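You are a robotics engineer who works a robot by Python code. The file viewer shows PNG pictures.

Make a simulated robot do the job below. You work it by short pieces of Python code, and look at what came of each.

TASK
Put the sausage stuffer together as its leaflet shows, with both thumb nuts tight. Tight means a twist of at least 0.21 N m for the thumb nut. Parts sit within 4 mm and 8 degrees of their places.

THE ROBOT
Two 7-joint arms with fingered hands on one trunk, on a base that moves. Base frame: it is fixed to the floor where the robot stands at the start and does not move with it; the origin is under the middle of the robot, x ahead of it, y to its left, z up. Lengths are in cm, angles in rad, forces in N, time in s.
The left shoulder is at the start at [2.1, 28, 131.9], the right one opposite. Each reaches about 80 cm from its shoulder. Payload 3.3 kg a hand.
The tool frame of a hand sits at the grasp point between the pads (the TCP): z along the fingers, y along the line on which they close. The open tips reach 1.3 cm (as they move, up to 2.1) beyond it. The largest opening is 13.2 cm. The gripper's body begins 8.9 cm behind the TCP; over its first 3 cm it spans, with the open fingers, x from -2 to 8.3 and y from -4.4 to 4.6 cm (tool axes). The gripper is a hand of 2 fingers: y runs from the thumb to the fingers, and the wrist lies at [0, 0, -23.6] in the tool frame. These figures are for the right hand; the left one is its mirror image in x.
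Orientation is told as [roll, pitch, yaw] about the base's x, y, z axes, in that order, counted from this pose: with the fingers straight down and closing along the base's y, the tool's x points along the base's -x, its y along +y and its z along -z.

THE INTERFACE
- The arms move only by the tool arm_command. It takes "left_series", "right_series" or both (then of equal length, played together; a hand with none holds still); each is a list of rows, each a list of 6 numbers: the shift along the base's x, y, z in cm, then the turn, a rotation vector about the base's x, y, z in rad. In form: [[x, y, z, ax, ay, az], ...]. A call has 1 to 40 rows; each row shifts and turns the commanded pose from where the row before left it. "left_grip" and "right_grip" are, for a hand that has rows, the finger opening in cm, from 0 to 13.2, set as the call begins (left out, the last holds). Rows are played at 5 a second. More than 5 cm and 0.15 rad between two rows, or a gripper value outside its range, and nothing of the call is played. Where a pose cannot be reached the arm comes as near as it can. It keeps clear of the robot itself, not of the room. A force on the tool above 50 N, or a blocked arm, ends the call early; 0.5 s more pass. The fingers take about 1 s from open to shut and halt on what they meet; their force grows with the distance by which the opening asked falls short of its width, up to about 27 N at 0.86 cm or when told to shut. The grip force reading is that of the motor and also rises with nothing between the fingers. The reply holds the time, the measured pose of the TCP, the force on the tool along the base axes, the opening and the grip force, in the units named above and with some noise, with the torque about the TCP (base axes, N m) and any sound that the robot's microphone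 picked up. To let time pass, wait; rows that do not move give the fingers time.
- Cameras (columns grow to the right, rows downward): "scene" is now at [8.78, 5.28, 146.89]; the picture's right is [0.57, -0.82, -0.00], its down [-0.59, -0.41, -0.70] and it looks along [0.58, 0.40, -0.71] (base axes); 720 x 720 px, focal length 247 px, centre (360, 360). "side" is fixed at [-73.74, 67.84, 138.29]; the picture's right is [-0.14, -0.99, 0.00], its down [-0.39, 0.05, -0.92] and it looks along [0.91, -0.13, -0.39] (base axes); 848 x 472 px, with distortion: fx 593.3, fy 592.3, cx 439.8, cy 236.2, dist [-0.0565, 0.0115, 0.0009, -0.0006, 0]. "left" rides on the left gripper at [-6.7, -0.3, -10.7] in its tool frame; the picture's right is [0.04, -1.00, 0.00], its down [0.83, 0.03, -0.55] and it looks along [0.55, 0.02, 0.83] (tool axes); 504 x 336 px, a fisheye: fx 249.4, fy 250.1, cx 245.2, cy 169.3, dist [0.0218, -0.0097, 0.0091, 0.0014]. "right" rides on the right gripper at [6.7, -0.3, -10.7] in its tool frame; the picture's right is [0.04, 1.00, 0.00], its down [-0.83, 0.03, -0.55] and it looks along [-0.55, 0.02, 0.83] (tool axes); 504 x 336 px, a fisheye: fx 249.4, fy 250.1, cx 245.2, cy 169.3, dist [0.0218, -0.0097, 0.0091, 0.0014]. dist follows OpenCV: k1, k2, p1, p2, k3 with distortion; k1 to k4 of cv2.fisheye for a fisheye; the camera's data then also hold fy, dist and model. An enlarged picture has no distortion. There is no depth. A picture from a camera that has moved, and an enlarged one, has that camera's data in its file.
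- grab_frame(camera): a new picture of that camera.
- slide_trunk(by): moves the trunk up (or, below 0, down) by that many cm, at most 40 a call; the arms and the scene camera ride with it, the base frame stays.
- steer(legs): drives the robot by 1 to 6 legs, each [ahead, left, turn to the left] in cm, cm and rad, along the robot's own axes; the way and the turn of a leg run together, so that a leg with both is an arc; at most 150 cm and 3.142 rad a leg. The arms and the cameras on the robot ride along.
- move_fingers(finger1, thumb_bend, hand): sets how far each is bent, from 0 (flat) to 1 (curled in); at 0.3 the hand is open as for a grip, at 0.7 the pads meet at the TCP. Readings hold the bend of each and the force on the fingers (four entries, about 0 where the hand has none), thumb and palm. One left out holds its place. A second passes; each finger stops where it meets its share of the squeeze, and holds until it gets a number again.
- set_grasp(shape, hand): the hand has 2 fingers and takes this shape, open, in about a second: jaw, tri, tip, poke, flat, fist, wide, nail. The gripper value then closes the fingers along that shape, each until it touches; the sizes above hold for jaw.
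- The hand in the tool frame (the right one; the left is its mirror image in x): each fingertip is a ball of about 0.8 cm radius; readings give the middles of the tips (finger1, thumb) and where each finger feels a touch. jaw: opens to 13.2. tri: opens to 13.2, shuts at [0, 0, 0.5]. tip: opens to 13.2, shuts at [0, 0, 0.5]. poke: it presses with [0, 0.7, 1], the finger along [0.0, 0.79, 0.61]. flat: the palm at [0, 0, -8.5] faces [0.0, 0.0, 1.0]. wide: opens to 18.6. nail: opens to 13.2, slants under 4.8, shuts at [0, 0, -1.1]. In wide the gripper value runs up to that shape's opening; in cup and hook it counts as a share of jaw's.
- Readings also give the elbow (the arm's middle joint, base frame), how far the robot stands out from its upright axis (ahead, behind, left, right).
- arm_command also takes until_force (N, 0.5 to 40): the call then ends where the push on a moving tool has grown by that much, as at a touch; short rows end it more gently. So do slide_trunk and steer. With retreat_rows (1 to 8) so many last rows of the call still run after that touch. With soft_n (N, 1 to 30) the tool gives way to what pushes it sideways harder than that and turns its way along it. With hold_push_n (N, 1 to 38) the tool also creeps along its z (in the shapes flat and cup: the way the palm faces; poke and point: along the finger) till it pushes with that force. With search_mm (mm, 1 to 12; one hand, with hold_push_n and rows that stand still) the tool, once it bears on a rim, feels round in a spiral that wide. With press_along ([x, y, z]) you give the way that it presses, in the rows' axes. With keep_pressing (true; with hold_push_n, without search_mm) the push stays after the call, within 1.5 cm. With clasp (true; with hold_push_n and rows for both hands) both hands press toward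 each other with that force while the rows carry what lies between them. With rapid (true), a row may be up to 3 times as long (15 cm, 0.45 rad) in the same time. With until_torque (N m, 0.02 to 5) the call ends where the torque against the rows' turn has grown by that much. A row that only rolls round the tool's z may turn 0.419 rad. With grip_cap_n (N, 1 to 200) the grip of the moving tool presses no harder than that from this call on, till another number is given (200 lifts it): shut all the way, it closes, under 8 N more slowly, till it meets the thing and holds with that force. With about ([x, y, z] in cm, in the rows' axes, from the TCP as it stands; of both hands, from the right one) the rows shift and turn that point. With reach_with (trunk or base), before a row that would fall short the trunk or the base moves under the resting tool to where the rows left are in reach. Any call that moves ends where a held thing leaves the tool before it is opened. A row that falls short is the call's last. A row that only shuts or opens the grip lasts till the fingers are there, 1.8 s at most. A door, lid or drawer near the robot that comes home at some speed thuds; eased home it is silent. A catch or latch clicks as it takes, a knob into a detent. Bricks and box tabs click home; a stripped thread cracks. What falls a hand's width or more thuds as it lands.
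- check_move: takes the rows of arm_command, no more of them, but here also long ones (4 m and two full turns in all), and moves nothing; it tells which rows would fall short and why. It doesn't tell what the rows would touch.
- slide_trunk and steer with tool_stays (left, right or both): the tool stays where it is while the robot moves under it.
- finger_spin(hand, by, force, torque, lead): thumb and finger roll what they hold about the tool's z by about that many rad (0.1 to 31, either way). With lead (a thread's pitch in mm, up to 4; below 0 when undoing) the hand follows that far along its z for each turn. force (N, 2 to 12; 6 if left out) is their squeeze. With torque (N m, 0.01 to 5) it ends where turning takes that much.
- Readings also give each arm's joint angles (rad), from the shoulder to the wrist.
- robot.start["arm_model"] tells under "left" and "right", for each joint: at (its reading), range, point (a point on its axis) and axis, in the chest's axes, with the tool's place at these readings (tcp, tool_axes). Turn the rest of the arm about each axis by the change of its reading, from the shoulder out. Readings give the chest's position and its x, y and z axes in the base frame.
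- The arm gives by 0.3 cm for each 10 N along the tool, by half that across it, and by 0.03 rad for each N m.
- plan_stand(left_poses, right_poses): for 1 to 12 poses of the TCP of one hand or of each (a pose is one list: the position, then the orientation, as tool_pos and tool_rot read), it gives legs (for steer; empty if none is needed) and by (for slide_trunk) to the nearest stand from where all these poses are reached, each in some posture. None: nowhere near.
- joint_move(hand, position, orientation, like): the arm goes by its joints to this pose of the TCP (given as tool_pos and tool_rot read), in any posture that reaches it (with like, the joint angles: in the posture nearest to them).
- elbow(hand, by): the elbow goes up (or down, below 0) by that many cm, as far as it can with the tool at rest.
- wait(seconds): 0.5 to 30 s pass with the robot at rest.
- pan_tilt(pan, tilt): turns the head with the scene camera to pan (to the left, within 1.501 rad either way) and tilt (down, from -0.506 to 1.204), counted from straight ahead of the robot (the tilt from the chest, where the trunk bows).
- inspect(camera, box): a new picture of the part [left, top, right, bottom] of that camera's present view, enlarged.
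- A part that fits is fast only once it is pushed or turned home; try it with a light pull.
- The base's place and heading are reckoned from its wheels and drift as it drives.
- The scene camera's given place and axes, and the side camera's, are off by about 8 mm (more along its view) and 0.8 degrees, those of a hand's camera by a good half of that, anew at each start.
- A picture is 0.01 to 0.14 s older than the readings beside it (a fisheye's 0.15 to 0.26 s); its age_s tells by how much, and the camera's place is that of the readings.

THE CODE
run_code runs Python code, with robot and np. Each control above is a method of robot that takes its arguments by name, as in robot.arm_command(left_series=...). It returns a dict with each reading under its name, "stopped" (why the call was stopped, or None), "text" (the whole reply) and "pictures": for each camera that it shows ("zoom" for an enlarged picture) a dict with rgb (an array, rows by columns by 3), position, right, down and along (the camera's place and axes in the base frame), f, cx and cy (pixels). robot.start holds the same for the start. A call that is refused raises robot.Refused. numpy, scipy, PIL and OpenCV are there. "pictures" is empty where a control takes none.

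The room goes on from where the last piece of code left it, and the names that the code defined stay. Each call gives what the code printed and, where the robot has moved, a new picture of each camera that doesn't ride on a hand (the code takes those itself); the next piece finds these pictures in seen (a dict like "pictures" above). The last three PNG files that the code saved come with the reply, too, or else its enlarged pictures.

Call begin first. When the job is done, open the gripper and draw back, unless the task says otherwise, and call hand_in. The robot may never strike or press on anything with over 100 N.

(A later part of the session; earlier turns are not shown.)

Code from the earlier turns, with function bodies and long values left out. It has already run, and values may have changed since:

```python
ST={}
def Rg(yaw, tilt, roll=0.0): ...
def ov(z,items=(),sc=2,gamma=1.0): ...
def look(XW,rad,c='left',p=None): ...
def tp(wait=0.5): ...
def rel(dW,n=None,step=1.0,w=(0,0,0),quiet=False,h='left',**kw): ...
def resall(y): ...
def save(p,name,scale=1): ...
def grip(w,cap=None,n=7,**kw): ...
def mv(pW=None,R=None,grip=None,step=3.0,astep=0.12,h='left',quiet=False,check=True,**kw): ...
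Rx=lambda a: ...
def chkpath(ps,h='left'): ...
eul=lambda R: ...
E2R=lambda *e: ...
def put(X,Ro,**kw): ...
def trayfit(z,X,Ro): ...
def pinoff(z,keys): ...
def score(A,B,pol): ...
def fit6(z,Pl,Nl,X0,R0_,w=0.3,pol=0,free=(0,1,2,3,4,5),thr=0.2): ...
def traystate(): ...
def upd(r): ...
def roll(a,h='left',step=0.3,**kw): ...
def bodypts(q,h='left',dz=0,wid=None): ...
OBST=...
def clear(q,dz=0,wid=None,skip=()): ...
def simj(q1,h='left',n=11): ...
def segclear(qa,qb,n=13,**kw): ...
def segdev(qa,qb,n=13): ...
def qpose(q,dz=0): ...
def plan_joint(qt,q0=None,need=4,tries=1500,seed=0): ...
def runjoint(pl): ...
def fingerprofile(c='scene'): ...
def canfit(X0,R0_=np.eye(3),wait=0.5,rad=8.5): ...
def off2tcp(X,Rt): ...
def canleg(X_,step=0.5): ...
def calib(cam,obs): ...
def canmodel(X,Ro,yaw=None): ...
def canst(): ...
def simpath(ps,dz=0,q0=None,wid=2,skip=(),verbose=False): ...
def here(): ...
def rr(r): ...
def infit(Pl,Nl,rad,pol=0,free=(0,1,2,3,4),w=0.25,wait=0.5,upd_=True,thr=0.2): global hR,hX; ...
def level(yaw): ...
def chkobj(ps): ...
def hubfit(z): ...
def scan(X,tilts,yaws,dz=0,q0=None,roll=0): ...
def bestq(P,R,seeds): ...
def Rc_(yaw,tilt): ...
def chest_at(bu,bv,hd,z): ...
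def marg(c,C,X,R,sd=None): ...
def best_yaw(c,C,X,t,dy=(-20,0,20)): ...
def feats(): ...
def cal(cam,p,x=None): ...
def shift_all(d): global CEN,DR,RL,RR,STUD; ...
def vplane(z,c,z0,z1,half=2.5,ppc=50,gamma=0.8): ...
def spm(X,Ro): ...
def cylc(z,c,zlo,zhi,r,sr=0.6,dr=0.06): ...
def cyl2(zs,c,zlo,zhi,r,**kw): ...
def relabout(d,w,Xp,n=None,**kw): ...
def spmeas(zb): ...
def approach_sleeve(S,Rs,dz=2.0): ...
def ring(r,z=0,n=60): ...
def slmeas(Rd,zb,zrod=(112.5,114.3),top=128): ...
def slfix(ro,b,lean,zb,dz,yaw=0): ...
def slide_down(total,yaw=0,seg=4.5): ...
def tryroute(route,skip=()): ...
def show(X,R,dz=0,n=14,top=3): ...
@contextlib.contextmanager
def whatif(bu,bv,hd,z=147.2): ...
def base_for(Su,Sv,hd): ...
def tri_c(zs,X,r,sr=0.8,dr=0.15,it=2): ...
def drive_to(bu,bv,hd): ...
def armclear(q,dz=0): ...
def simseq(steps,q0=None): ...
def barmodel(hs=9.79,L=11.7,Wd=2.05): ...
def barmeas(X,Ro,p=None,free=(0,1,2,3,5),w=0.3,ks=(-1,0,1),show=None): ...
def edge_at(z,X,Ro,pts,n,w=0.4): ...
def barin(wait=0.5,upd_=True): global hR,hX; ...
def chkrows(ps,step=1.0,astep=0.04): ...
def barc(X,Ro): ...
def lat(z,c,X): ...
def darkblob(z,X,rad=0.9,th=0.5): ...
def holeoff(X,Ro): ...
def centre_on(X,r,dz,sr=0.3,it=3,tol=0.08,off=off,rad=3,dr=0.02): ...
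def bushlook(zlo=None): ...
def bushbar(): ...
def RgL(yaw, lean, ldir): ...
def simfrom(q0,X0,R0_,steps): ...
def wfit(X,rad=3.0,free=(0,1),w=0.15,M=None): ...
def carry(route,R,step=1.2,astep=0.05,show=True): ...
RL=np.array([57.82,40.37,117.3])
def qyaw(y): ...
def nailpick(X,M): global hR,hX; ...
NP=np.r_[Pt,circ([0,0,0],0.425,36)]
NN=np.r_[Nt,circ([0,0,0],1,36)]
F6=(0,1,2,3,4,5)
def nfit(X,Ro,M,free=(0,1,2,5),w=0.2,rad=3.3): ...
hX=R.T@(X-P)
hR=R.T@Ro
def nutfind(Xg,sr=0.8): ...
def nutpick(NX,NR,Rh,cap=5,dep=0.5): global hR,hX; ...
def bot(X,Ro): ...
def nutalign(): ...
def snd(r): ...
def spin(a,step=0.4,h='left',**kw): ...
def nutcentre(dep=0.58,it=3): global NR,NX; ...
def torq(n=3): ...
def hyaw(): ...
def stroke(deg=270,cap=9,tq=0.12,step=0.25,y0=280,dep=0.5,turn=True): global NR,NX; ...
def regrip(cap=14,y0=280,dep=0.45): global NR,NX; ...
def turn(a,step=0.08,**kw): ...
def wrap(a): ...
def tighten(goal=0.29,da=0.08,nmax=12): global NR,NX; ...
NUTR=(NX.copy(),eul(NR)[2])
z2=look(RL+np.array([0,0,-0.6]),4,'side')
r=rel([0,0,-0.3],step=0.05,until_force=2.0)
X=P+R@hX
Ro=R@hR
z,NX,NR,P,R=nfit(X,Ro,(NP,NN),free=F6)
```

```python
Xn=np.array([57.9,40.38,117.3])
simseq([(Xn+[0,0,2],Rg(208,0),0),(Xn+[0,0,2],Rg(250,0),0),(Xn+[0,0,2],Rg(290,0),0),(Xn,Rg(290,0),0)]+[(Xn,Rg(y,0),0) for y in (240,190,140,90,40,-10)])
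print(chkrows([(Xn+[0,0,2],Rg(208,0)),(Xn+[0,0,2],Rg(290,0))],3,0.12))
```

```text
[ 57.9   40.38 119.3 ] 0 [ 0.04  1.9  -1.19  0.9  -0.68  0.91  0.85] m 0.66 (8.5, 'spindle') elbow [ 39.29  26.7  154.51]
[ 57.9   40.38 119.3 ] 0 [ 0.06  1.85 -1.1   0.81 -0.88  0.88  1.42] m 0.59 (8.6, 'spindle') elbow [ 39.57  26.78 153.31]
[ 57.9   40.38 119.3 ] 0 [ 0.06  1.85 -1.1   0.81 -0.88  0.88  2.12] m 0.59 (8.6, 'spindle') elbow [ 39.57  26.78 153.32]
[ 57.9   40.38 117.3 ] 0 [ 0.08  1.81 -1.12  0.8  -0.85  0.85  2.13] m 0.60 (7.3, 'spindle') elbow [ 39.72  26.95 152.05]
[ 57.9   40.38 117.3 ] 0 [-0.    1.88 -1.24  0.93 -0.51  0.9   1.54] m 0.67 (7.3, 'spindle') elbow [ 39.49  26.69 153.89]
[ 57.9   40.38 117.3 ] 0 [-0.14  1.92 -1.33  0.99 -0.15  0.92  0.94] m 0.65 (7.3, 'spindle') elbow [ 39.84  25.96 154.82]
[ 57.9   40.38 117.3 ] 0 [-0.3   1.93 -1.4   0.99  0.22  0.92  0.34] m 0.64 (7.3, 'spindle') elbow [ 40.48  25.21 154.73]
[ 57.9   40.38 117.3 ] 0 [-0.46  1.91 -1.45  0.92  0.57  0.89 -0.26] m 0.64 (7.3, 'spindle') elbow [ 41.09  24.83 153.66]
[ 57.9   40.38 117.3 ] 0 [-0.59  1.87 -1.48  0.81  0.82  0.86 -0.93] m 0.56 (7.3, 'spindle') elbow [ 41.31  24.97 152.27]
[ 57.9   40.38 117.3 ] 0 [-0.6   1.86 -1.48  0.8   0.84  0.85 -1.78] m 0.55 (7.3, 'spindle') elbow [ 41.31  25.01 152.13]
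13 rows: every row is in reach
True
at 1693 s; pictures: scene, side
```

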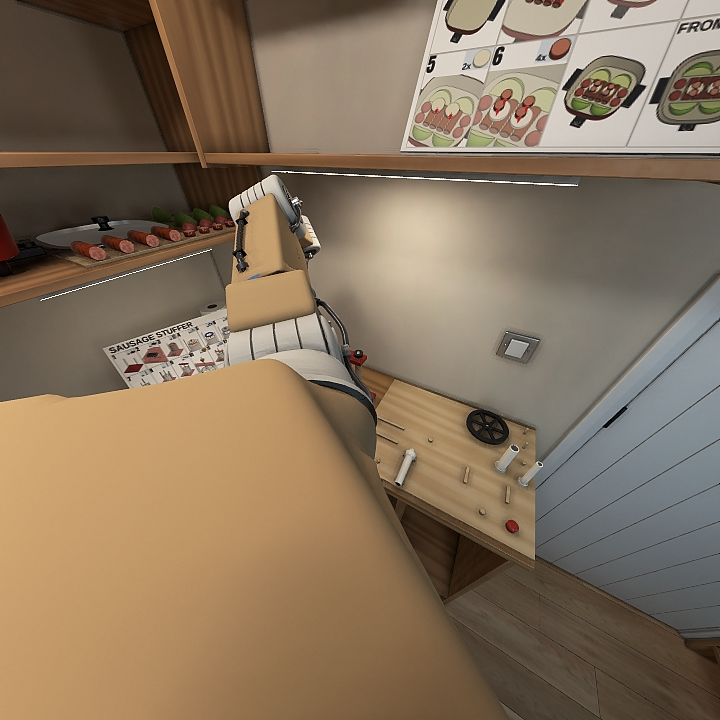

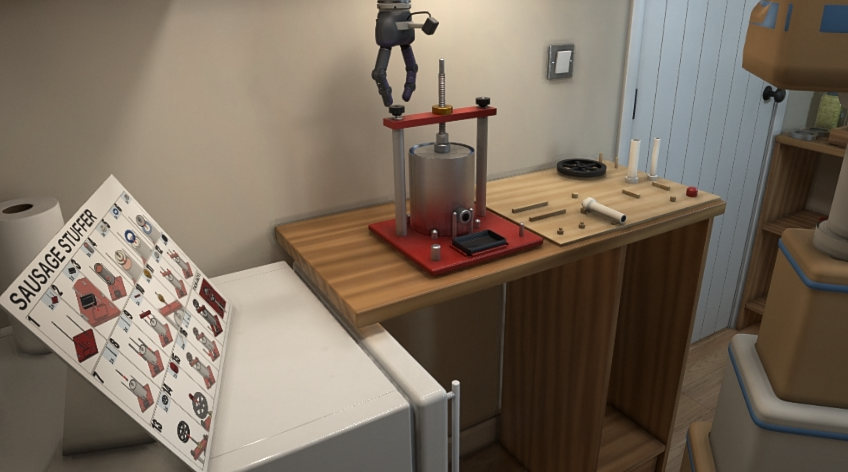

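```python
ph=(eul(NR)[2]+15)%30;y0=295;yt=y0+((ph-y0+15)%30-15);print(ph,yt)
spin(np.radians((yt-hyaw())%360),step=0.3)
rel([0.1,0.15,-1.0],step=0.5,until_force=3)
z=nutcentre()
print(clear(np.array(ST['left_joint angles']),skip=tuple(OBST)))
save(ov(z,[NP@NR.T+NX],sc=1.2,gamma=0.6),'a.png')
```

```text
28.014724609924983 298.014724609925
t 1694.9 W [ 57.9   39.94 119.47] roll,tilt,yaw [  0.23   0.06 -61.76] F [-0.3 -0.3 -0.1] M [0.02 0.   0.03] w 4.26 gf 0.0 stop: None
    q [0.154, 1.772, -0.935, 0.627, -1.227, 0.74, 1.948]
t 1695.9 W [ 57.99  40.16 118.34] roll,tilt,yaw [  0.29   0.23 -61.88] F [-0.5  0.7 -0.4] M [ 0.03 -0.01 -0.01] w 4.26 gf 0.1 stop: None
nut [ 57.69  40.29 117.53] [-0.18 -0.15 72.92] 164 tool [ 0.12 -0.12  0.89]
    d [-0.16  0.05 -1.  ]
nut [ 57.76  40.33 117.38] [-0.18 -0.15 72.85] 166 tool [-0.04 -0.01 -0.04]
    d [ 0.01 -0.04 -0.07]
(7.2, 'shelf')
at 1698 s; pictures: scene, side, a.png
```

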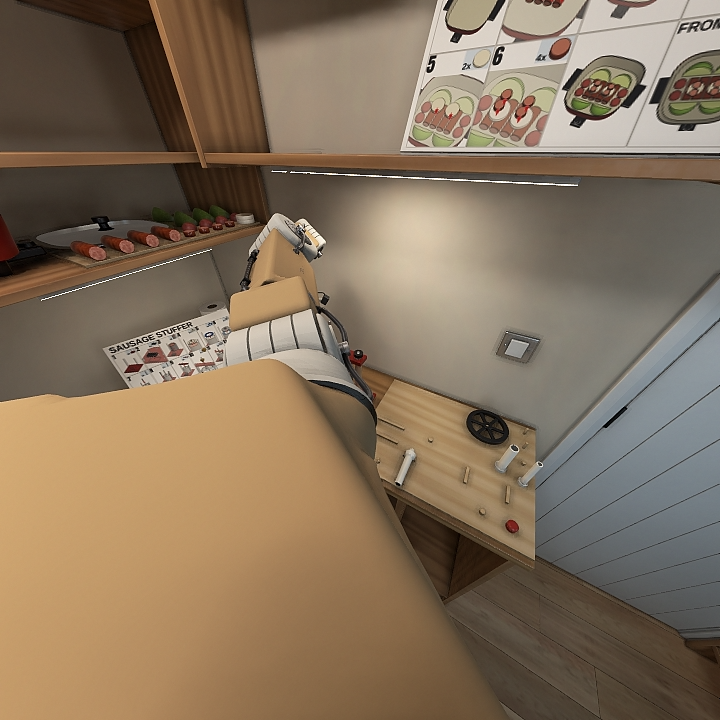

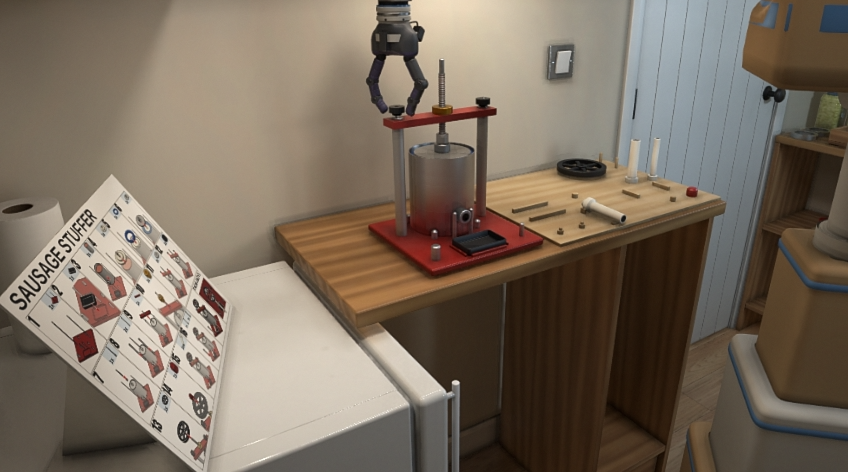

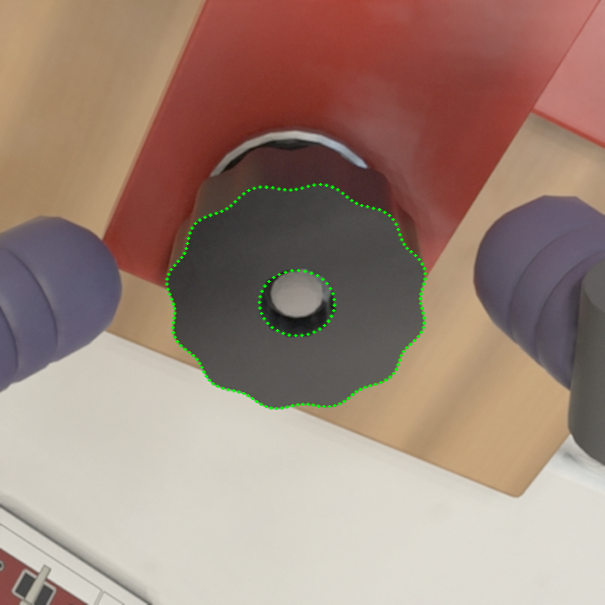

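```python
grip(0.0,cap=8,n=8)
print(chkrows([(here()[0],Rg(y,0)) for y in (240,180,120,60,0)],3,0.14))
r=spin(-np.radians(300),step=0.25,hold_push_n=2,until_torque=0.12)
print(torq(2),clear(np.array(ST['left_joint angles']),skip=tuple(OBST)))
z,NX,NR,P,R=nfit(NX,NR,(NP,NN),w=0.25)
z2=look(RL+np.array([0,0,-0.6]),4,'side')
save(ov(z,[NP@NR.T+NX],sc=1.2,gamma=0.6),'a.png');save(z2['rgb'],'b.png')
```

```text
t 1700.7 W [ 57.75  40.26 117.44] roll,tilt,yaw [  0.34   0.23 -61.88] F [ 0.2 -0.4 -0.4] M [-0.03 -0.02 -0.02] w 2.58 gf 7.5 stop: None
  fingers [7.6, 0.1, 0.0, 0.0, 7.1, 0.0] [[0.03, 1.89, 0.53], [-0.02, -2.11, 0.42]]
40 rows: every row is in reach
True
t 1705.4 W [ 57.74  40.32 117.11] roll,tilt,yaw [-0.29 -0.   -2.35] F [1.3 1.3 2.8] M [ 0.02  0.   -0.02] w 2.47 gf 7.3 stop: None
    q [-0.469, 1.916, -1.501, 0.942, 0.649, 0.852, -1.833]
(0.035, [0.05, 0.02]) (9.4, 'shelf')
nut [ 57.79  40.29 117.43] [-0.18 -0.15 74.85] 166 tool [-0.12 -0.01 -0.2 ]
at 1707 s; pictures: scene, side, a.png, b.png
```

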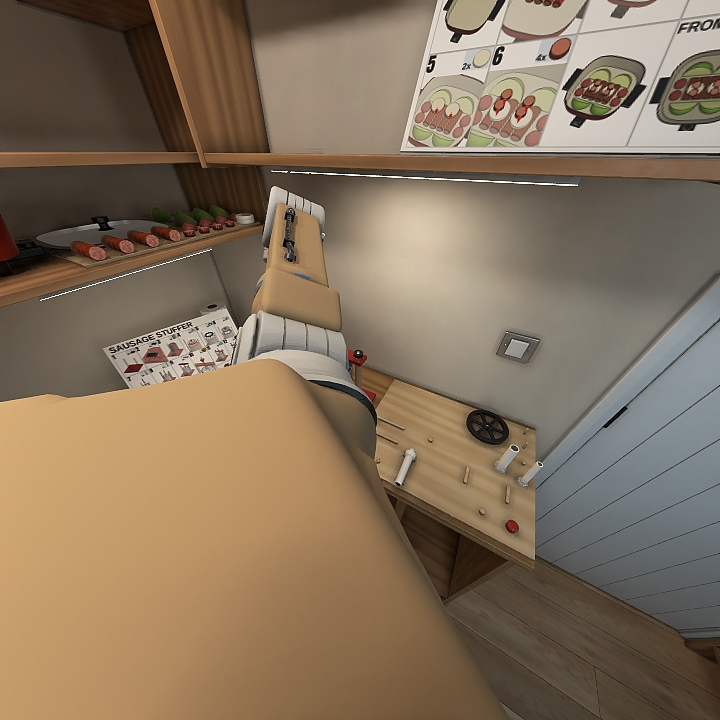

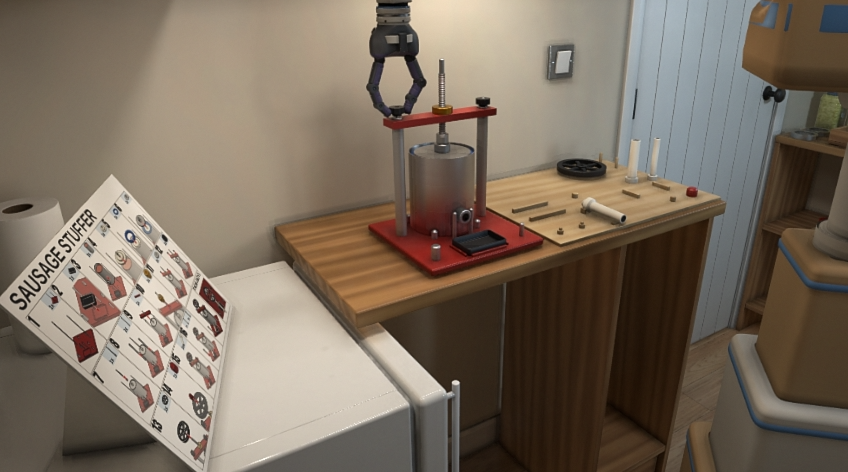

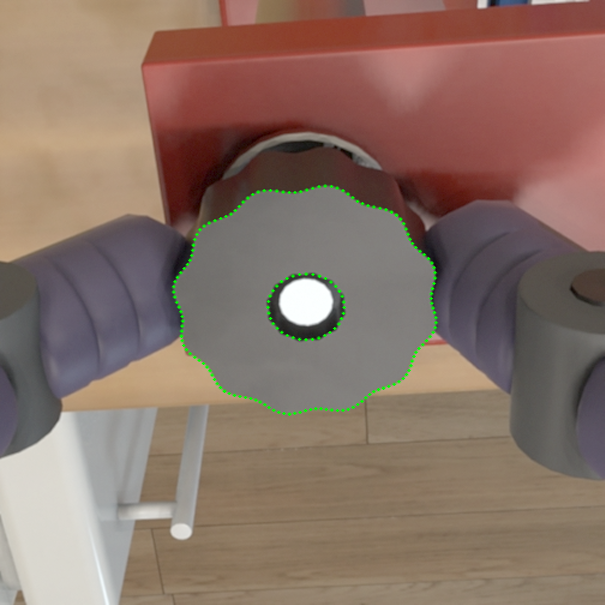

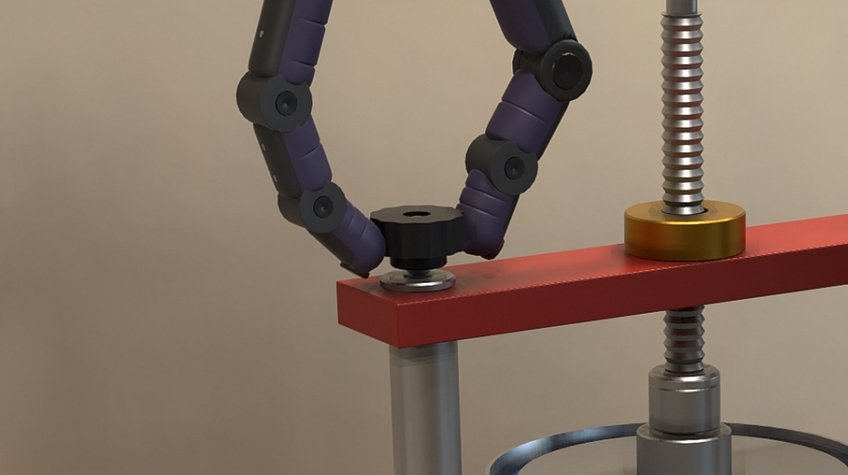

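```python
r=stroke()
if not r['stopped']: r=stroke()
z2=look(RL+np.array([0,0,-0.6]),4,'side');save(z2['rgb'],'b.png')
```

```text
t 1708.7 W [ 57.73  40.29 117.22] roll,tilt,yaw [-0.29  0.11 -2.06] F [0.  0.5 0.3] M [ 0.01 -0.01 -0.01] w 3.96 gf 0.1 stop: None
  fingers [0.1, 0.0, 0.1, 0.1, 0.0, 0.1] [[0.03, 2.89, 0.59], [0.01, -2.79, 0.52]]
nut [ 57.9   40.21 117.33] [-0.18 -0.15 74.93] 164 tool [-0.15  0.01 -0.28]
t 1712.4 W [ 57.81  40.36 117.12] roll,tilt,yaw [  0.11   0.46 -89.5 ] F [ 0.1 -0.   0.5] M [0.   0.   0.02] w 3.96 gf 0.2 stop: None
    q [0.159, 1.721, -0.974, 0.597, -1.171, 0.75, 1.482]
nut [ 57.8   40.31 117.23] [-0.18 -0.15 74.72] 167 tool [-0.06  0.04 -0.18]
    d [ 0.04 -0.06  0.15]
nut [ 57.86  40.34 117.31] [-0.18 -0.15 74.7 ] 169 tool [ 0.02 -0.05  0.02]
    d [-0.06  0.03 -0.05]
t 1716.6 W [ 57.72  40.2  117.31] roll,tilt,yaw [  0.17   0.46 -89.9 ] F [-1.9  0.5 -1.2] M [0.02 0.02 0.  ] w 2.57 gf 8.9 stop: None
  fingers [7.2, 0.0, 0.0, 0.1, 8.7, 0.1] [[0.02, 1.98, 0.54], [0.01, -2.06, 0.33]]
t 1721.3 W [ 57.8   40.29 117.34] roll,tilt,yaw [-0.57 -0.   -0.11] F [0.7 0.4 0.3] M [ 0.05 -0.02  0.05] w 2.58 gf 9.2 stop: None
    q [-0.412, 1.923, -1.496, 0.96, 0.567, 0.878, -1.859] [[0.03, 1.52, 0.55], [0.0, -1.37, 0.43]]
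    torque (0.025, [0.03, 0.02]) clear (9.3, 'shelf')
t 1724.7 W [ 57.78  40.29 117.37] roll,tilt,yaw [-0.57 -0.   -0.11] F [-0.2 -0.5 -0.1] M [ 0.02  0.04 -0.01] w 3.98 gf 0.0 stop: None
  fingers [0.1, 0.0, 0.0, 0.0, 0.0, 0.0] [[0.1, 2.71, 0.61], [-0.03, -2.82, 0.41]]
nut [ 57.96  40.29 117.31] [-0.18 -0.15 76.49] 171 tool [-0.05 -0.01  0.02]
t 1728.4 W [ 57.96  40.23 117.37] roll,tilt,yaw [ -0.     0.8  -88.12] F [-1.   0.  -0.1] M [ 0.01 -0.02  0.03] w 4.0 gf 0.0 stop: None
    q [0.082, 1.723, -0.93, 0.586, -1.159, 0.792, 1.513]
nut [ 57.94  40.38 117.29] [-0.18 -0.15 76.31] 164 tool [ 0.02 -0.05  0.1 ]
    d [-0.05  0.02 -0.13]
nut [ 57.84  40.27 117.22] [-0.18 -0.15 76.38] 164 tool [-0.01 -0.03 -0.02]
    d [-0.04 -0.   -0.01]
t 1732.7 W [ 57.82  40.31 117.22] roll,tilt,yaw [ -0.     0.8  -88.46] F [-0.2  0.1 -0.4] M [-0.01  0.01  0.  ] w 2.51 gf 9.5 stop: None
  fingers [7.5, 0.1, 0.1, 0.1, 7.5, 0.0] [[-0.02, 1.92, 0.5], [-0.03, -2.12, 0.38]]
t 1737.0 W [ 57.72  40.23 117.11] roll,tilt,yaw [-0.46 -0.46  1.43] F [1.9 2.3 0. ] M [ 0.03 -0.    0.03] w 2.43 gf 8.7 stop: None
    q [-0.394, 1.923, -1.482, 0.962, 0.515, 0.892, -1.866] [[0.0, 1.43, 0.55], [0.0, -1.5, 0.37]]
    torque (0.025, [0.05, 0.0]) clear (9.4, 'shelf')
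at 1738 s; pictures: scene, side, b.png
```

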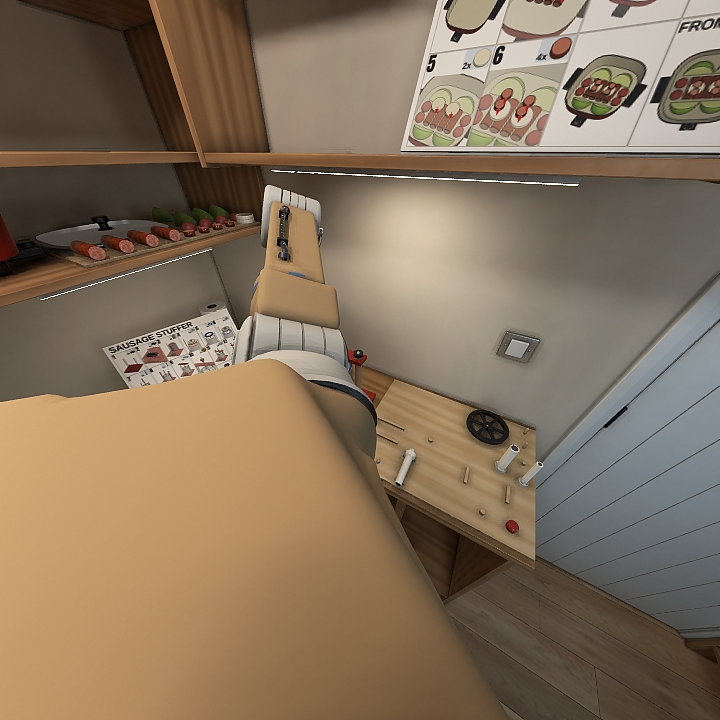

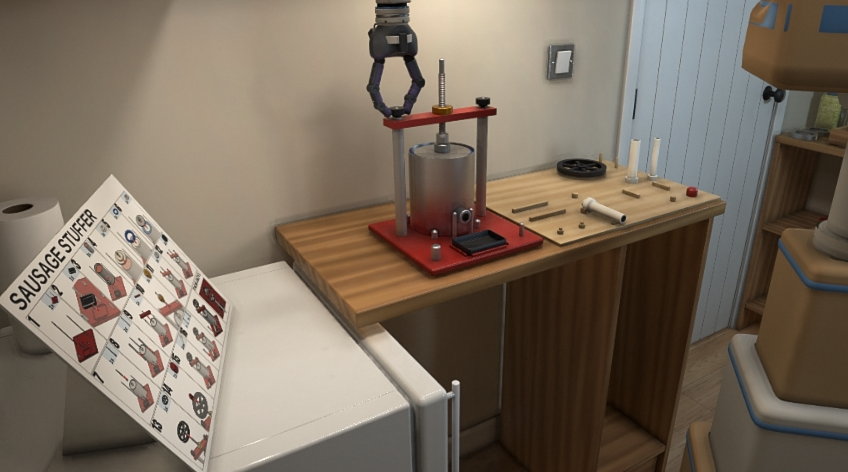

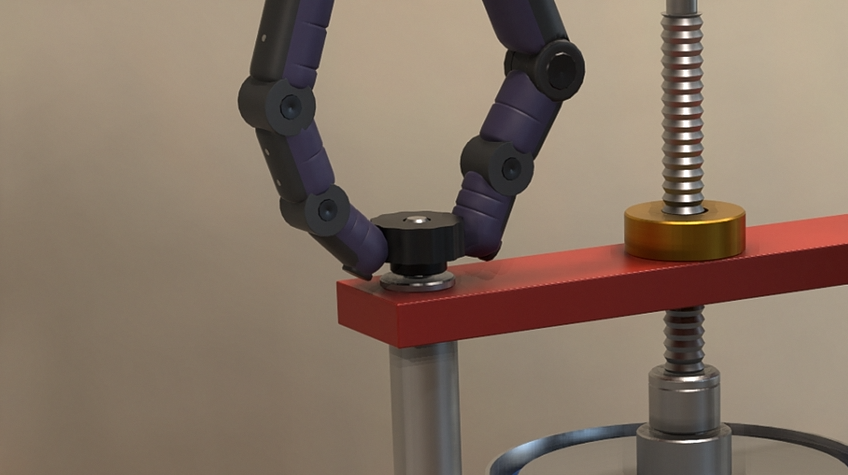

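```python
regrip(cap=9,dep=0.5)
r=turn(np.radians(270),step=0.2,until_torque=0.12);print(torq(2),ST['left_joint angles'])
if not r['stopped']:
    regrip(cap=10,dep=0.45)
    r=turn(np.radians(270),step=0.13,until_torque=0.12);print(torq(2),ST['left_joint angles'])
z2=look(RL+np.array([0,0,-0.6]),4,'side');save(z2['rgb'],'b.png')
```

```text
t 1739.7 W [ 57.69  40.2  117.13] roll,tilt,yaw [-0.57 -0.29  1.72] F [0.  1.5 0.4] M [0.02 0.05 0.02] w 3.91 gf 0.1 stop: None
  fingers [0.0, 0.0, 0.1, 0.0, 0.1, 0.0] [[0.05, 2.78, 0.64], [0.02, -2.79, 0.45]]
nut [ 57.9   40.26 117.27] [-0.18 -0.15 78.56] 164 tool [-0.13  0.   -0.05]
t 1743.5 W [ 57.72  40.28 117.19] roll,tilt,yaw [ -0.4    0.8  -86.52] F [ 0.3 -0.1  0.5] M [-0.01  0.01  0.05] w 3.91 gf 0.0 stop: None
    q [-0.017, 1.714, -0.871, 0.569, -1.14, 0.824, 1.555]
nut [ 57.81  40.32 117.05] [-0.18 -0.15 78.44] 160 tool [-0.06 -0.04  0.09]
    d [-0.04 -0.06 -0.12]
nut [ 57.88  40.29 117.06] [-0.18 -0.15 78.31] 160 tool [ 0.06 -0.01  0.03]
    d [-0.01  0.06 -0.06]
   free torque (0.007, [0.0, 0.01, 0.01])
t 1749.2 W [ 57.85  40.23 117.17] roll,tilt,yaw [ -0.29   0.11 -86.46] F [ 0.7 -0.2 -0.4] M [-0.01  0.   -0.02] w 2.46 gf 8.6 stop: None
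  fingers [8.1, 0.0, 0.0, 0.0, 8.0, 0.0] [[0.01, 1.95, 0.53], [0.06, -2.12, 0.41]]
t 1754.4 W [ 57.79  40.29 117.11] roll,tilt,yaw [ 0.29 -0.29  3.21] F [1.9 1.8 0. ] M [ 0.01 -0.05  0.04] w 2.37 gf 8.9 stop: None
(0.06, [0.07, 0.05]) [-0.361, 1.943, -1.447, 1.014, 0.382, 0.878, -1.936]
t 1757.1 W [ 57.63  40.23 117.13] roll,tilt,yaw [ 0.17 -0.17  3.55] F [-0.1  0.5 -0.5] M [-0.01 -0.01  0.03] w 4.13 gf 0.1 stop: None
  fingers [0.1, 0.0, 0.0, 0.0, 0.0, 0.1] [[-0.02, 2.76, 0.51], [-0.02, -2.94, 0.53]]
nut [ 57.88  40.33 117.18] [-0.18 -0.15 80.15] 154 tool [-0.2   0.05 -0.03]
t 1760.8 W [ 57.87  40.18 117.1 ] roll,tilt,yaw [ -0.46   0.11 -84.57] F [ 0.6 -1.1 -0.1] M [ 0.03 -0.   -0.02] w 4.13 gf 0.2 stop: None
    q [-0.054, 1.698, -0.775, 0.532, -1.206, 0.771, 1.529]
nut [ 57.79  40.38 117.  ] [-0.18 -0.15 80.16] 152 tool [0.05 0.04 0.11]
    d [ 0.04  0.05 -0.09]
   free torque (0.023, [0.02, 0.02, 0.03])
t 1765.8 W [ 57.84  40.18 117.09] roll,tilt,yaw [ -0.11   0.06 -85.14] F [-2.  -0.1  0.3] M [-0.01 -0.01 -0.04] w 2.6 gf 9.7 stop: None
  fingers [7.9, 0.0, 0.1, 0.0, 9.7, 0.0] [[-0.04, 2.14, 0.46], [0.0, -1.91, 0.39]]
t 1773.7 W [ 57.71  40.14 117.13] roll,tilt,yaw [-0.34 -0.17  4.53] F [ 3.6 -0.3  0.3] M [0.01 0.01 0.03] w 2.55 gf 10.0 stop: None
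(0.03, [0.04, 0.02]) [-0.271, 1.953, -1.445, 1.03, 0.253, 0.901, -2.009]
at 1775 s; pictures: scene, side, b.png
```

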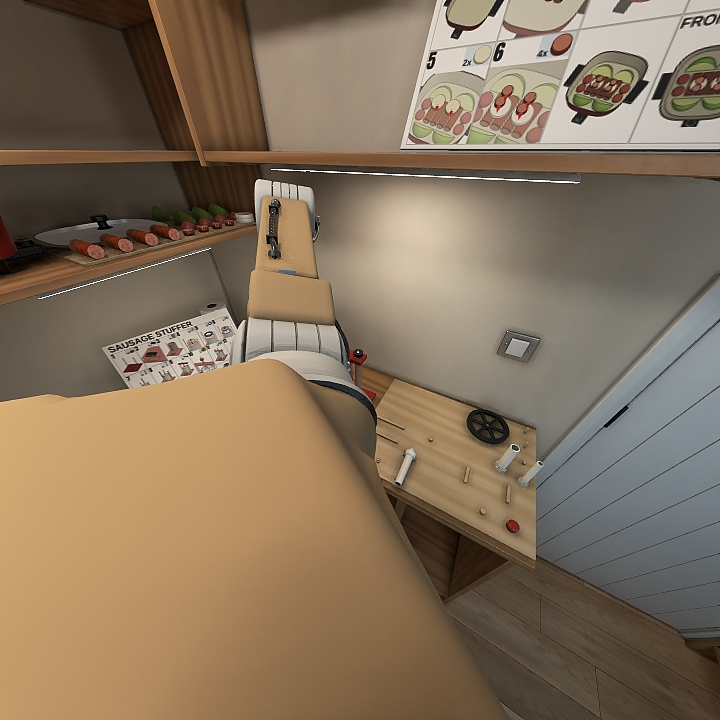

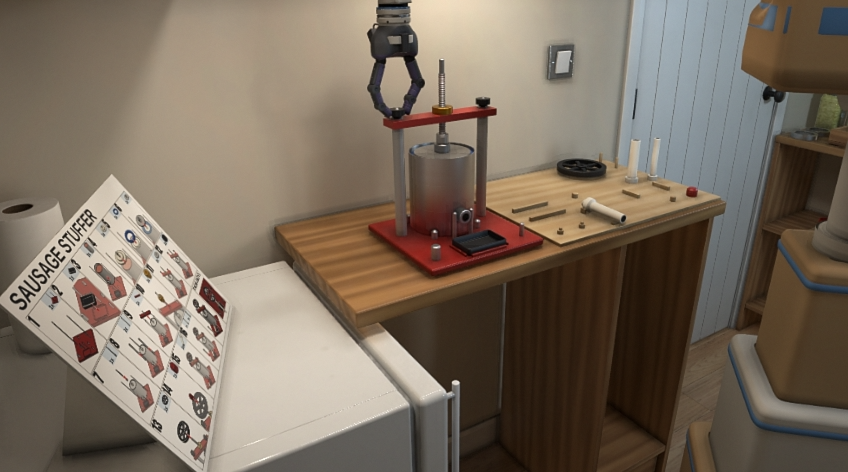

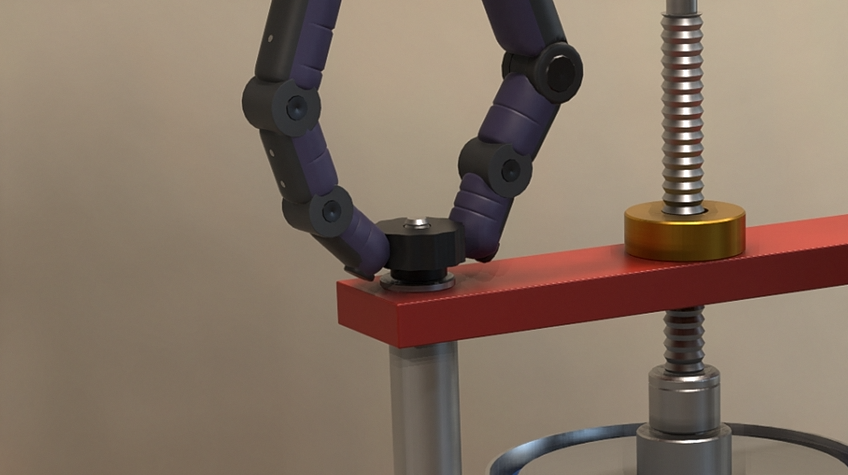

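```python
regrip(cap=14,dep=0.45)
r=turn(3.1,until_torque=0.12);print(torq(3),ST['left_joint angles'])
z,NX,NR,P,R=nfit(NX,NR,(NP,NN),w=0.25)
z2=look(RL+np.array([0,0,-0.6]),4,'side');save(z2['rgb'],'b.png')
```

```text
t 1776.4 W [ 57.72  40.15 117.18] roll,tilt,yaw [-0.23 -0.23  4.81] F [-0.8 -0.2  0.5] M [-0.01  0.    0.  ] w 4.02 gf 0.1 stop: None
  fingers [0.1, 0.0, 0.1, 0.1, 0.0, 0.0] [[-0.02, 2.78, 0.46], [-0.06, -2.88, 0.48]]
nut [ 57.92  40.25 117.  ] [-0.18 -0.15 82.02] 154 tool [-0.17  0.01  0.06]
t 1779.9 W [ 57.86  40.31 117.19] roll,tilt,yaw [ -0.34   0.52 -82.91] F [ 0.2 -0.4  0.4] M [-0.03  0.    0.03] w 4.03 gf 0.1 stop: None
    q [-0.058, 1.703, -0.777, 0.524, -1.211, 0.787, 1.55]
nut [ 57.85  40.29 116.89] [-0.18 -0.15 81.72] 152 tool [-0.01  0.01  0.06]
    d [ 0.01 -0.01 -0.04]
   free torque (0.01, [0.01, 0.0, 0.02])
t 1784.5 W [ 57.85  40.32 117.05] roll,tilt,yaw [ -0.17  -0.23 -82.96] F [-1.7  0.6 -1.2] M [ 0.03  0.05 -0.02] w 2.57 gf 14.3 stop: None
  fingers [11.6, 0.0, 0.0, 0.0, 13.1, 0.0] [[0.07, 1.96, 0.43], [0.03, -2.04, 0.36]]
t 1790.2 W [ 57.85  40.37 117.07] roll,tilt,yaw [  -0.17    0.11 -154.18] F [-1.5 -0.3  0.8] M [-0.01 -0.02  0.08] w 2.49 gf 14.1 stop: stopped in row 17 (left hand): the torque grew by the amount asked; the commanded pose is now the measured one
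(0.087, [0.08, 0.09, 0.09]) [0.119, 1.717, -0.934, 0.593, -1.176, 0.744, 0.354]
nut [ 57.86  40.32 116.95] [-0.18 -0.15 74.96] 132 tool [-0.03  0.04  0.07]
at 1792 s; pictures: scene, side, b.png
```

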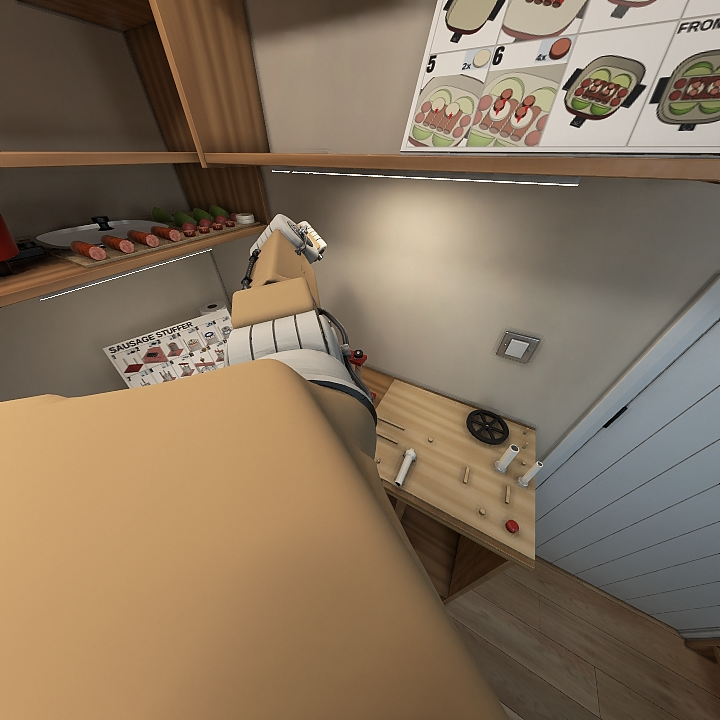

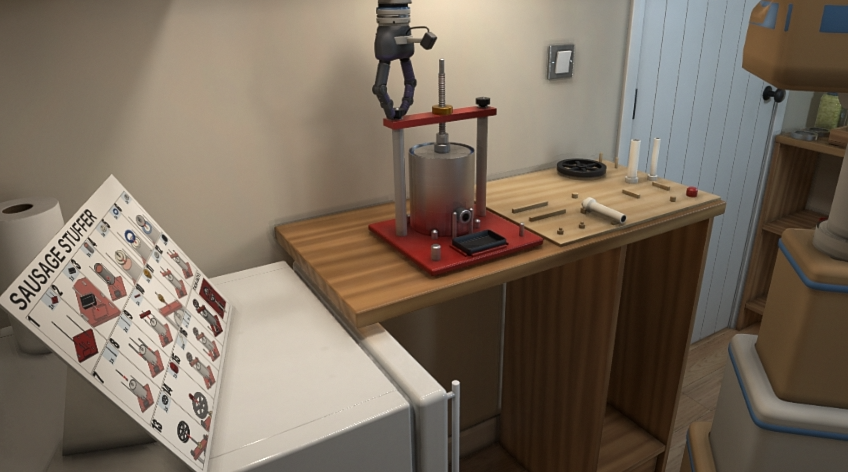

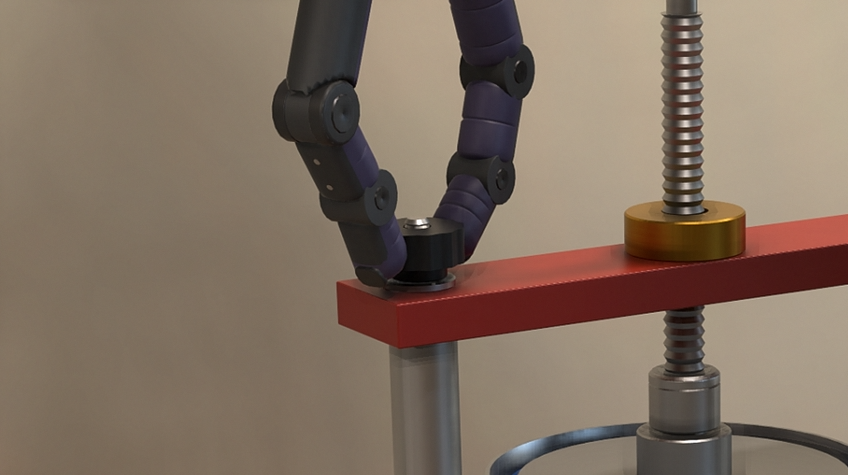

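```python
tighten(goal=0.2)
```

```text
hand 4.5 nut 2.3 (n 132) torque end 0.17 mean 0.150 [0.14, 0.15, 0.16] F [-1.4 -0.5  0.7] w 2.49 gf 14.3 None
hand 4.8 nut 4.8 (n 130) torque end 0.19 mean 0.137 [0.15, 0.12, 0.14] F [-0.9 -0.9  0.3] w 2.41 gf 13.7 None
hand 4.4 nut 3.8 (n 127) torque end 0.16 mean 0.163 [0.17, 0.16, 0.16] F [-0.6 -0.5 -0.3] w 2.4 gf 14.2 None
hand 4.6 nut 3.9 (n 131) torque end 0.19 mean 0.187 [0.17, 0.21, 0.18] F [ 1.5  1.  -0.3] w 2.4 gf 14.6 None
hand 4.5 nut 3.4 (n 128) torque end 0.26 mean 0.210 [0.2, 0.22, 0.21] F [-0.6 -1.3  0.1] w 2.4 gf 13.7 None
at 1803 s; pictures: scene, side, a.png
```

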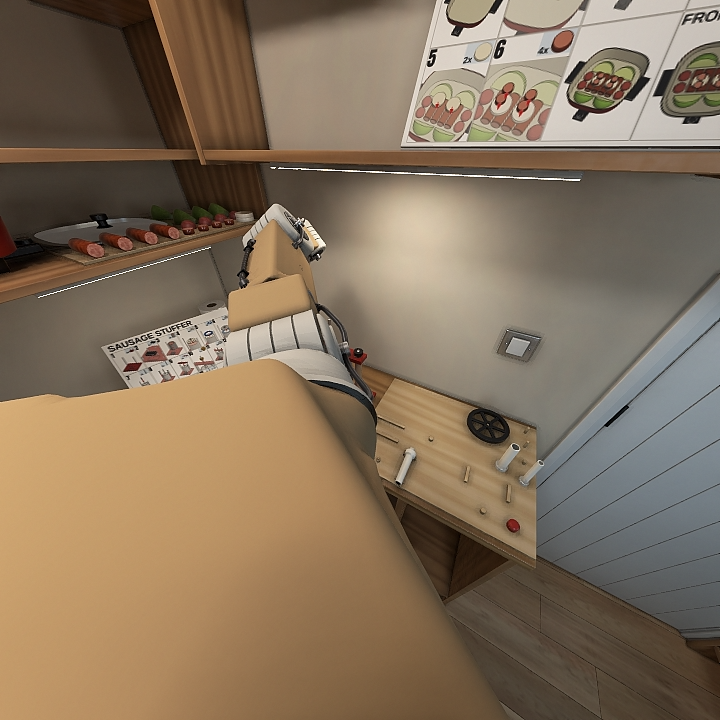

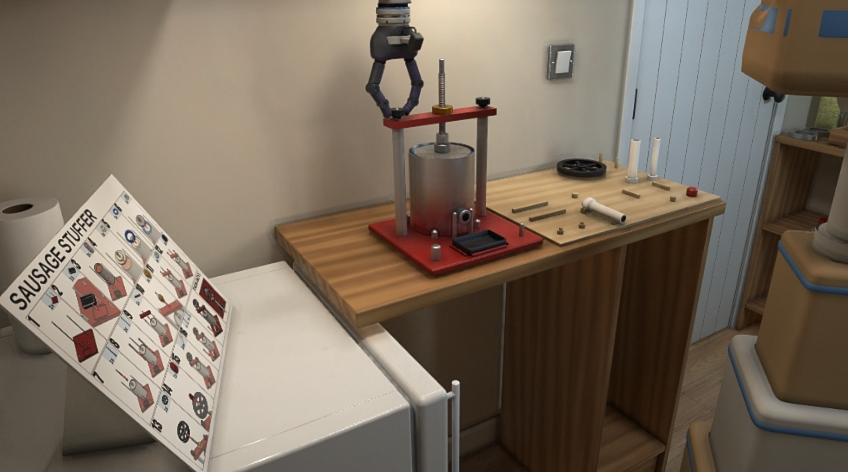

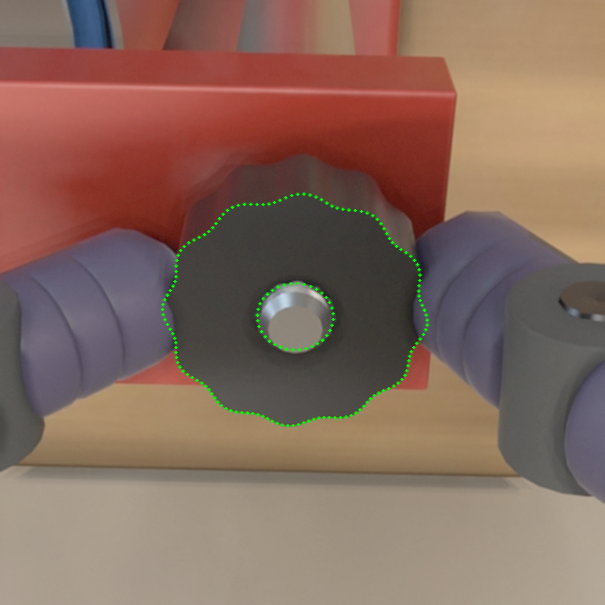

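```python
grip(0.0,cap=19,n=4)
tighten(goal=0.29,da=0.1)
th_=torq(8);print('held',th_)
```

```text
t 1804.3 W [ 57.84  40.4  117.07] roll,tilt,yaw [  -0.11    0.34 -176.87] F [0.2 0.7 0.8] M [-0.02 -0.    0.21] w 2.4 gf 18.7 stop: None
  fingers [18.6, 0.1, 0.1, 0.0, 18.7, 0.0] [[0.07, 1.96, 0.43], [-0.04, -1.98, 0.34]]
hand 5.6 nut 6.1 (n 131) torque end 0.19 mean 0.203 [0.2, 0.2, 0.21] F [ 0.6 -0.8 -1.5] w 2.4 gf 19.0 None
hand 5.7 nut 7.4 (n 123) torque end 0.12 mean 0.100 [0.07, 0.09, 0.14] F [ 1.4  0.1 -0.5] w 2.4 gf 19.0 None
hand 5.7 nut 8.0 (n 44) torque end 0.20 mean 0.210 [0.21, 0.2, 0.22] F [ 2.5  2.1 -1.2] w 2.43 gf 19.4 None
hand 5.6 nut 0.7 (n 131) torque end 0.24 mean 0.213 [0.19, 0.2, 0.25] F [ 0.4  3.2 -0.2] w 2.43 gf 18.9 None
hand 6.0 nut 5.5 (n 134) torque end 0.23 mean 0.230 [0.22, 0.22, 0.25] F [1.4 2.8 0.5] w 2.43 gf 19.1 None
hand 5.1 nut 1.6 (n 47) torque end 0.27 mean 0.247 [0.22, 0.26, 0.26] F [ 1.6 -0.4  0.5] w 2.43 gf 18.8 None
hand 6.3 nut 4.8 (n 141) torque end 0.19 mean 0.113 [0.1, 0.12, 0.12] F [-0.2  3.2 -1.2] w 2.42 gf 19.3 None
hand 5.6 nut 0.1 (n 133) torque end 0.22 mean 0.220 [0.23, 0.21, 0.22] F [-1.9  4.9 -1. ] w 2.41 gf 18.7 None
hand 5.9 nut -0.2 (n 131) torque end 0.16 mean 0.153 [0.16, 0.14, 0.16] F [-0.2  3.3 -0.6] w 2.41 gf 18.6 None
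hand 5.7 nut -0.0 (n 132) torque end 0.26 mean 0.233 [0.24, 0.23, 0.23] F [ 1.6  2.3 -0.2] w 2.41 gf 19.4 None
hand 5.7 nut 3.1 (n 134) torque end 0.28 mean 0.263 [0.26, 0.28, 0.25] F [ 0.9  3.8 -0.4] w 2.41 gf 18.8 None
hand 5.6 nut 4.5 (n 133) torque end 0.26 mean 0.283 [0.3, 0.25, 0.3] F [ 0.8  1.2 -0.3] w 2.41 gf 19.3 None
held (0.271, [0.28, 0.28, 0.31, 0.26, 0.22, 0.29, 0.27, 0.26])
at 1836 s; pictures: scene, side, a.png
```

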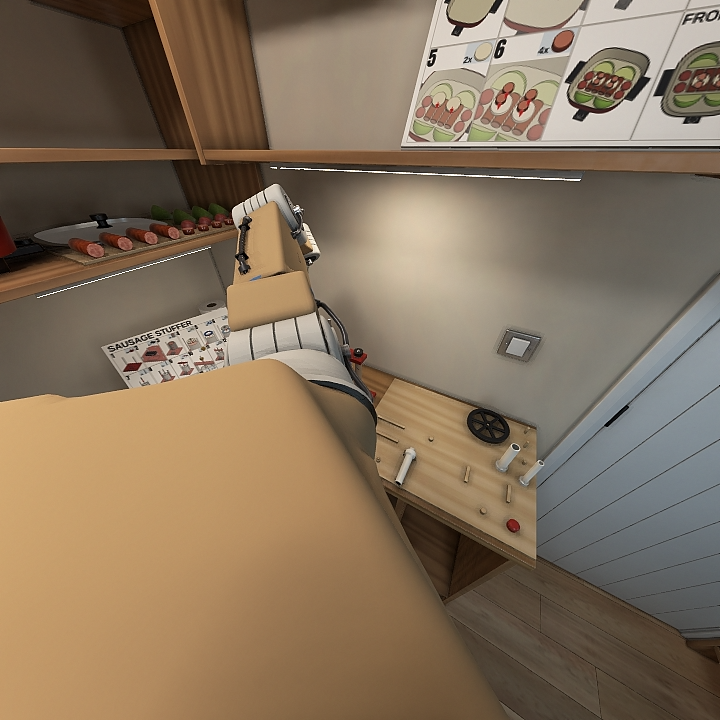

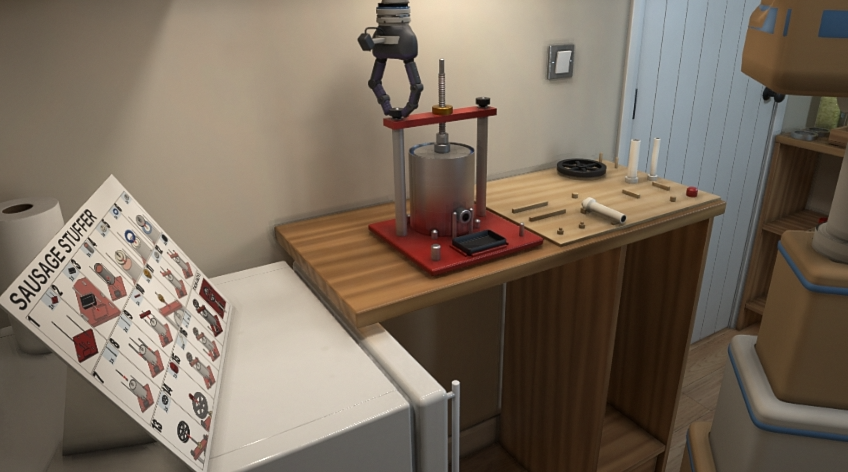

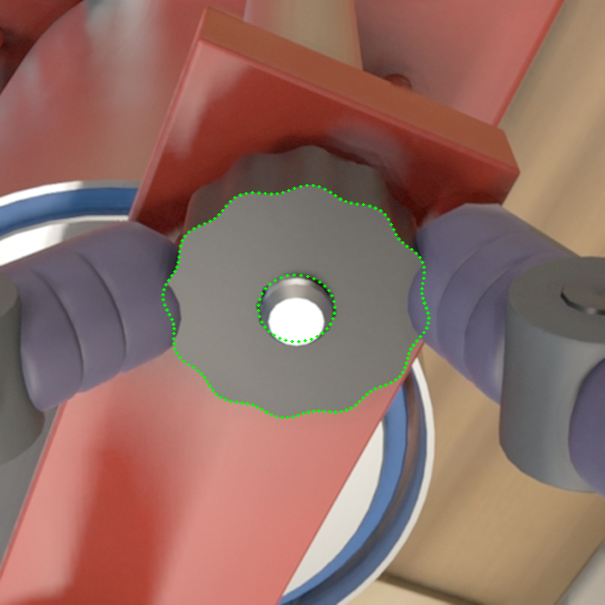

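```python
tighten(goal=0.295,da=0.08,nmax=3)
th_=torq(8);print('held',th_)
grip(4.0,n=6)
tf_=torq(8);print('free',tf_)
z,NX,NR,P,R=nfit(NX,NR,(NP,NN),w=0.25,free=F6)
NUTL=(NX.copy(),NR.copy(),th_[0]-tf_[0]);print(NUTL,NUTR)
z2=look(RL+np.array([0,0,-0.6]),4,'side');save(z2['rgb'],'b.png')
```

```text
hand 4.8 nut 3.1 (n 137) torque end 0.28 mean 0.303 [0.32, 0.26, 0.33] F [ 2.6  2.  -0.2] w 2.42 gf 19.3 None
held (0.307, [0.29, 0.31, 0.31, 0.32, 0.28, 0.32, 0.3, 0.33])
t 1844.5 W [ 57.67  40.27 117.13] roll,tilt,yaw [  0.11   0.06 109.38] F [-0.3 -0.9 -0.4] M [-0.01 -0.03  0.  ] w 4.01 gf 0.0 stop: None
  fingers [0.0, 0.1, 0.1, 0.1, 0.0, 0.0] [[0.06, 2.76, 0.5], [0.04, -2.9, 0.44]]
free (-0.007, [0.01, -0.03, 0.02, -0.01, -0.04, 0.03, -0.04, 0.0])
nut [ 57.91  40.31 116.95] [ 0.25 -0.   12.55] 148 tool [-0.01 -0.06  0.06]
(array([ 57.91,  40.31, 116.95]), array([[ 0.98, -0.22,  0.  ],
       [ 0.22,  0.98, -0.  ],
       [ 0.  ,  0.  ,  1.  ]]), 0.314) (array([ 57.68,  20.75, 117.01]), np.float64(-22.57543017775082))
at 1849 s; pictures: scene, side, a.png, b.png
```

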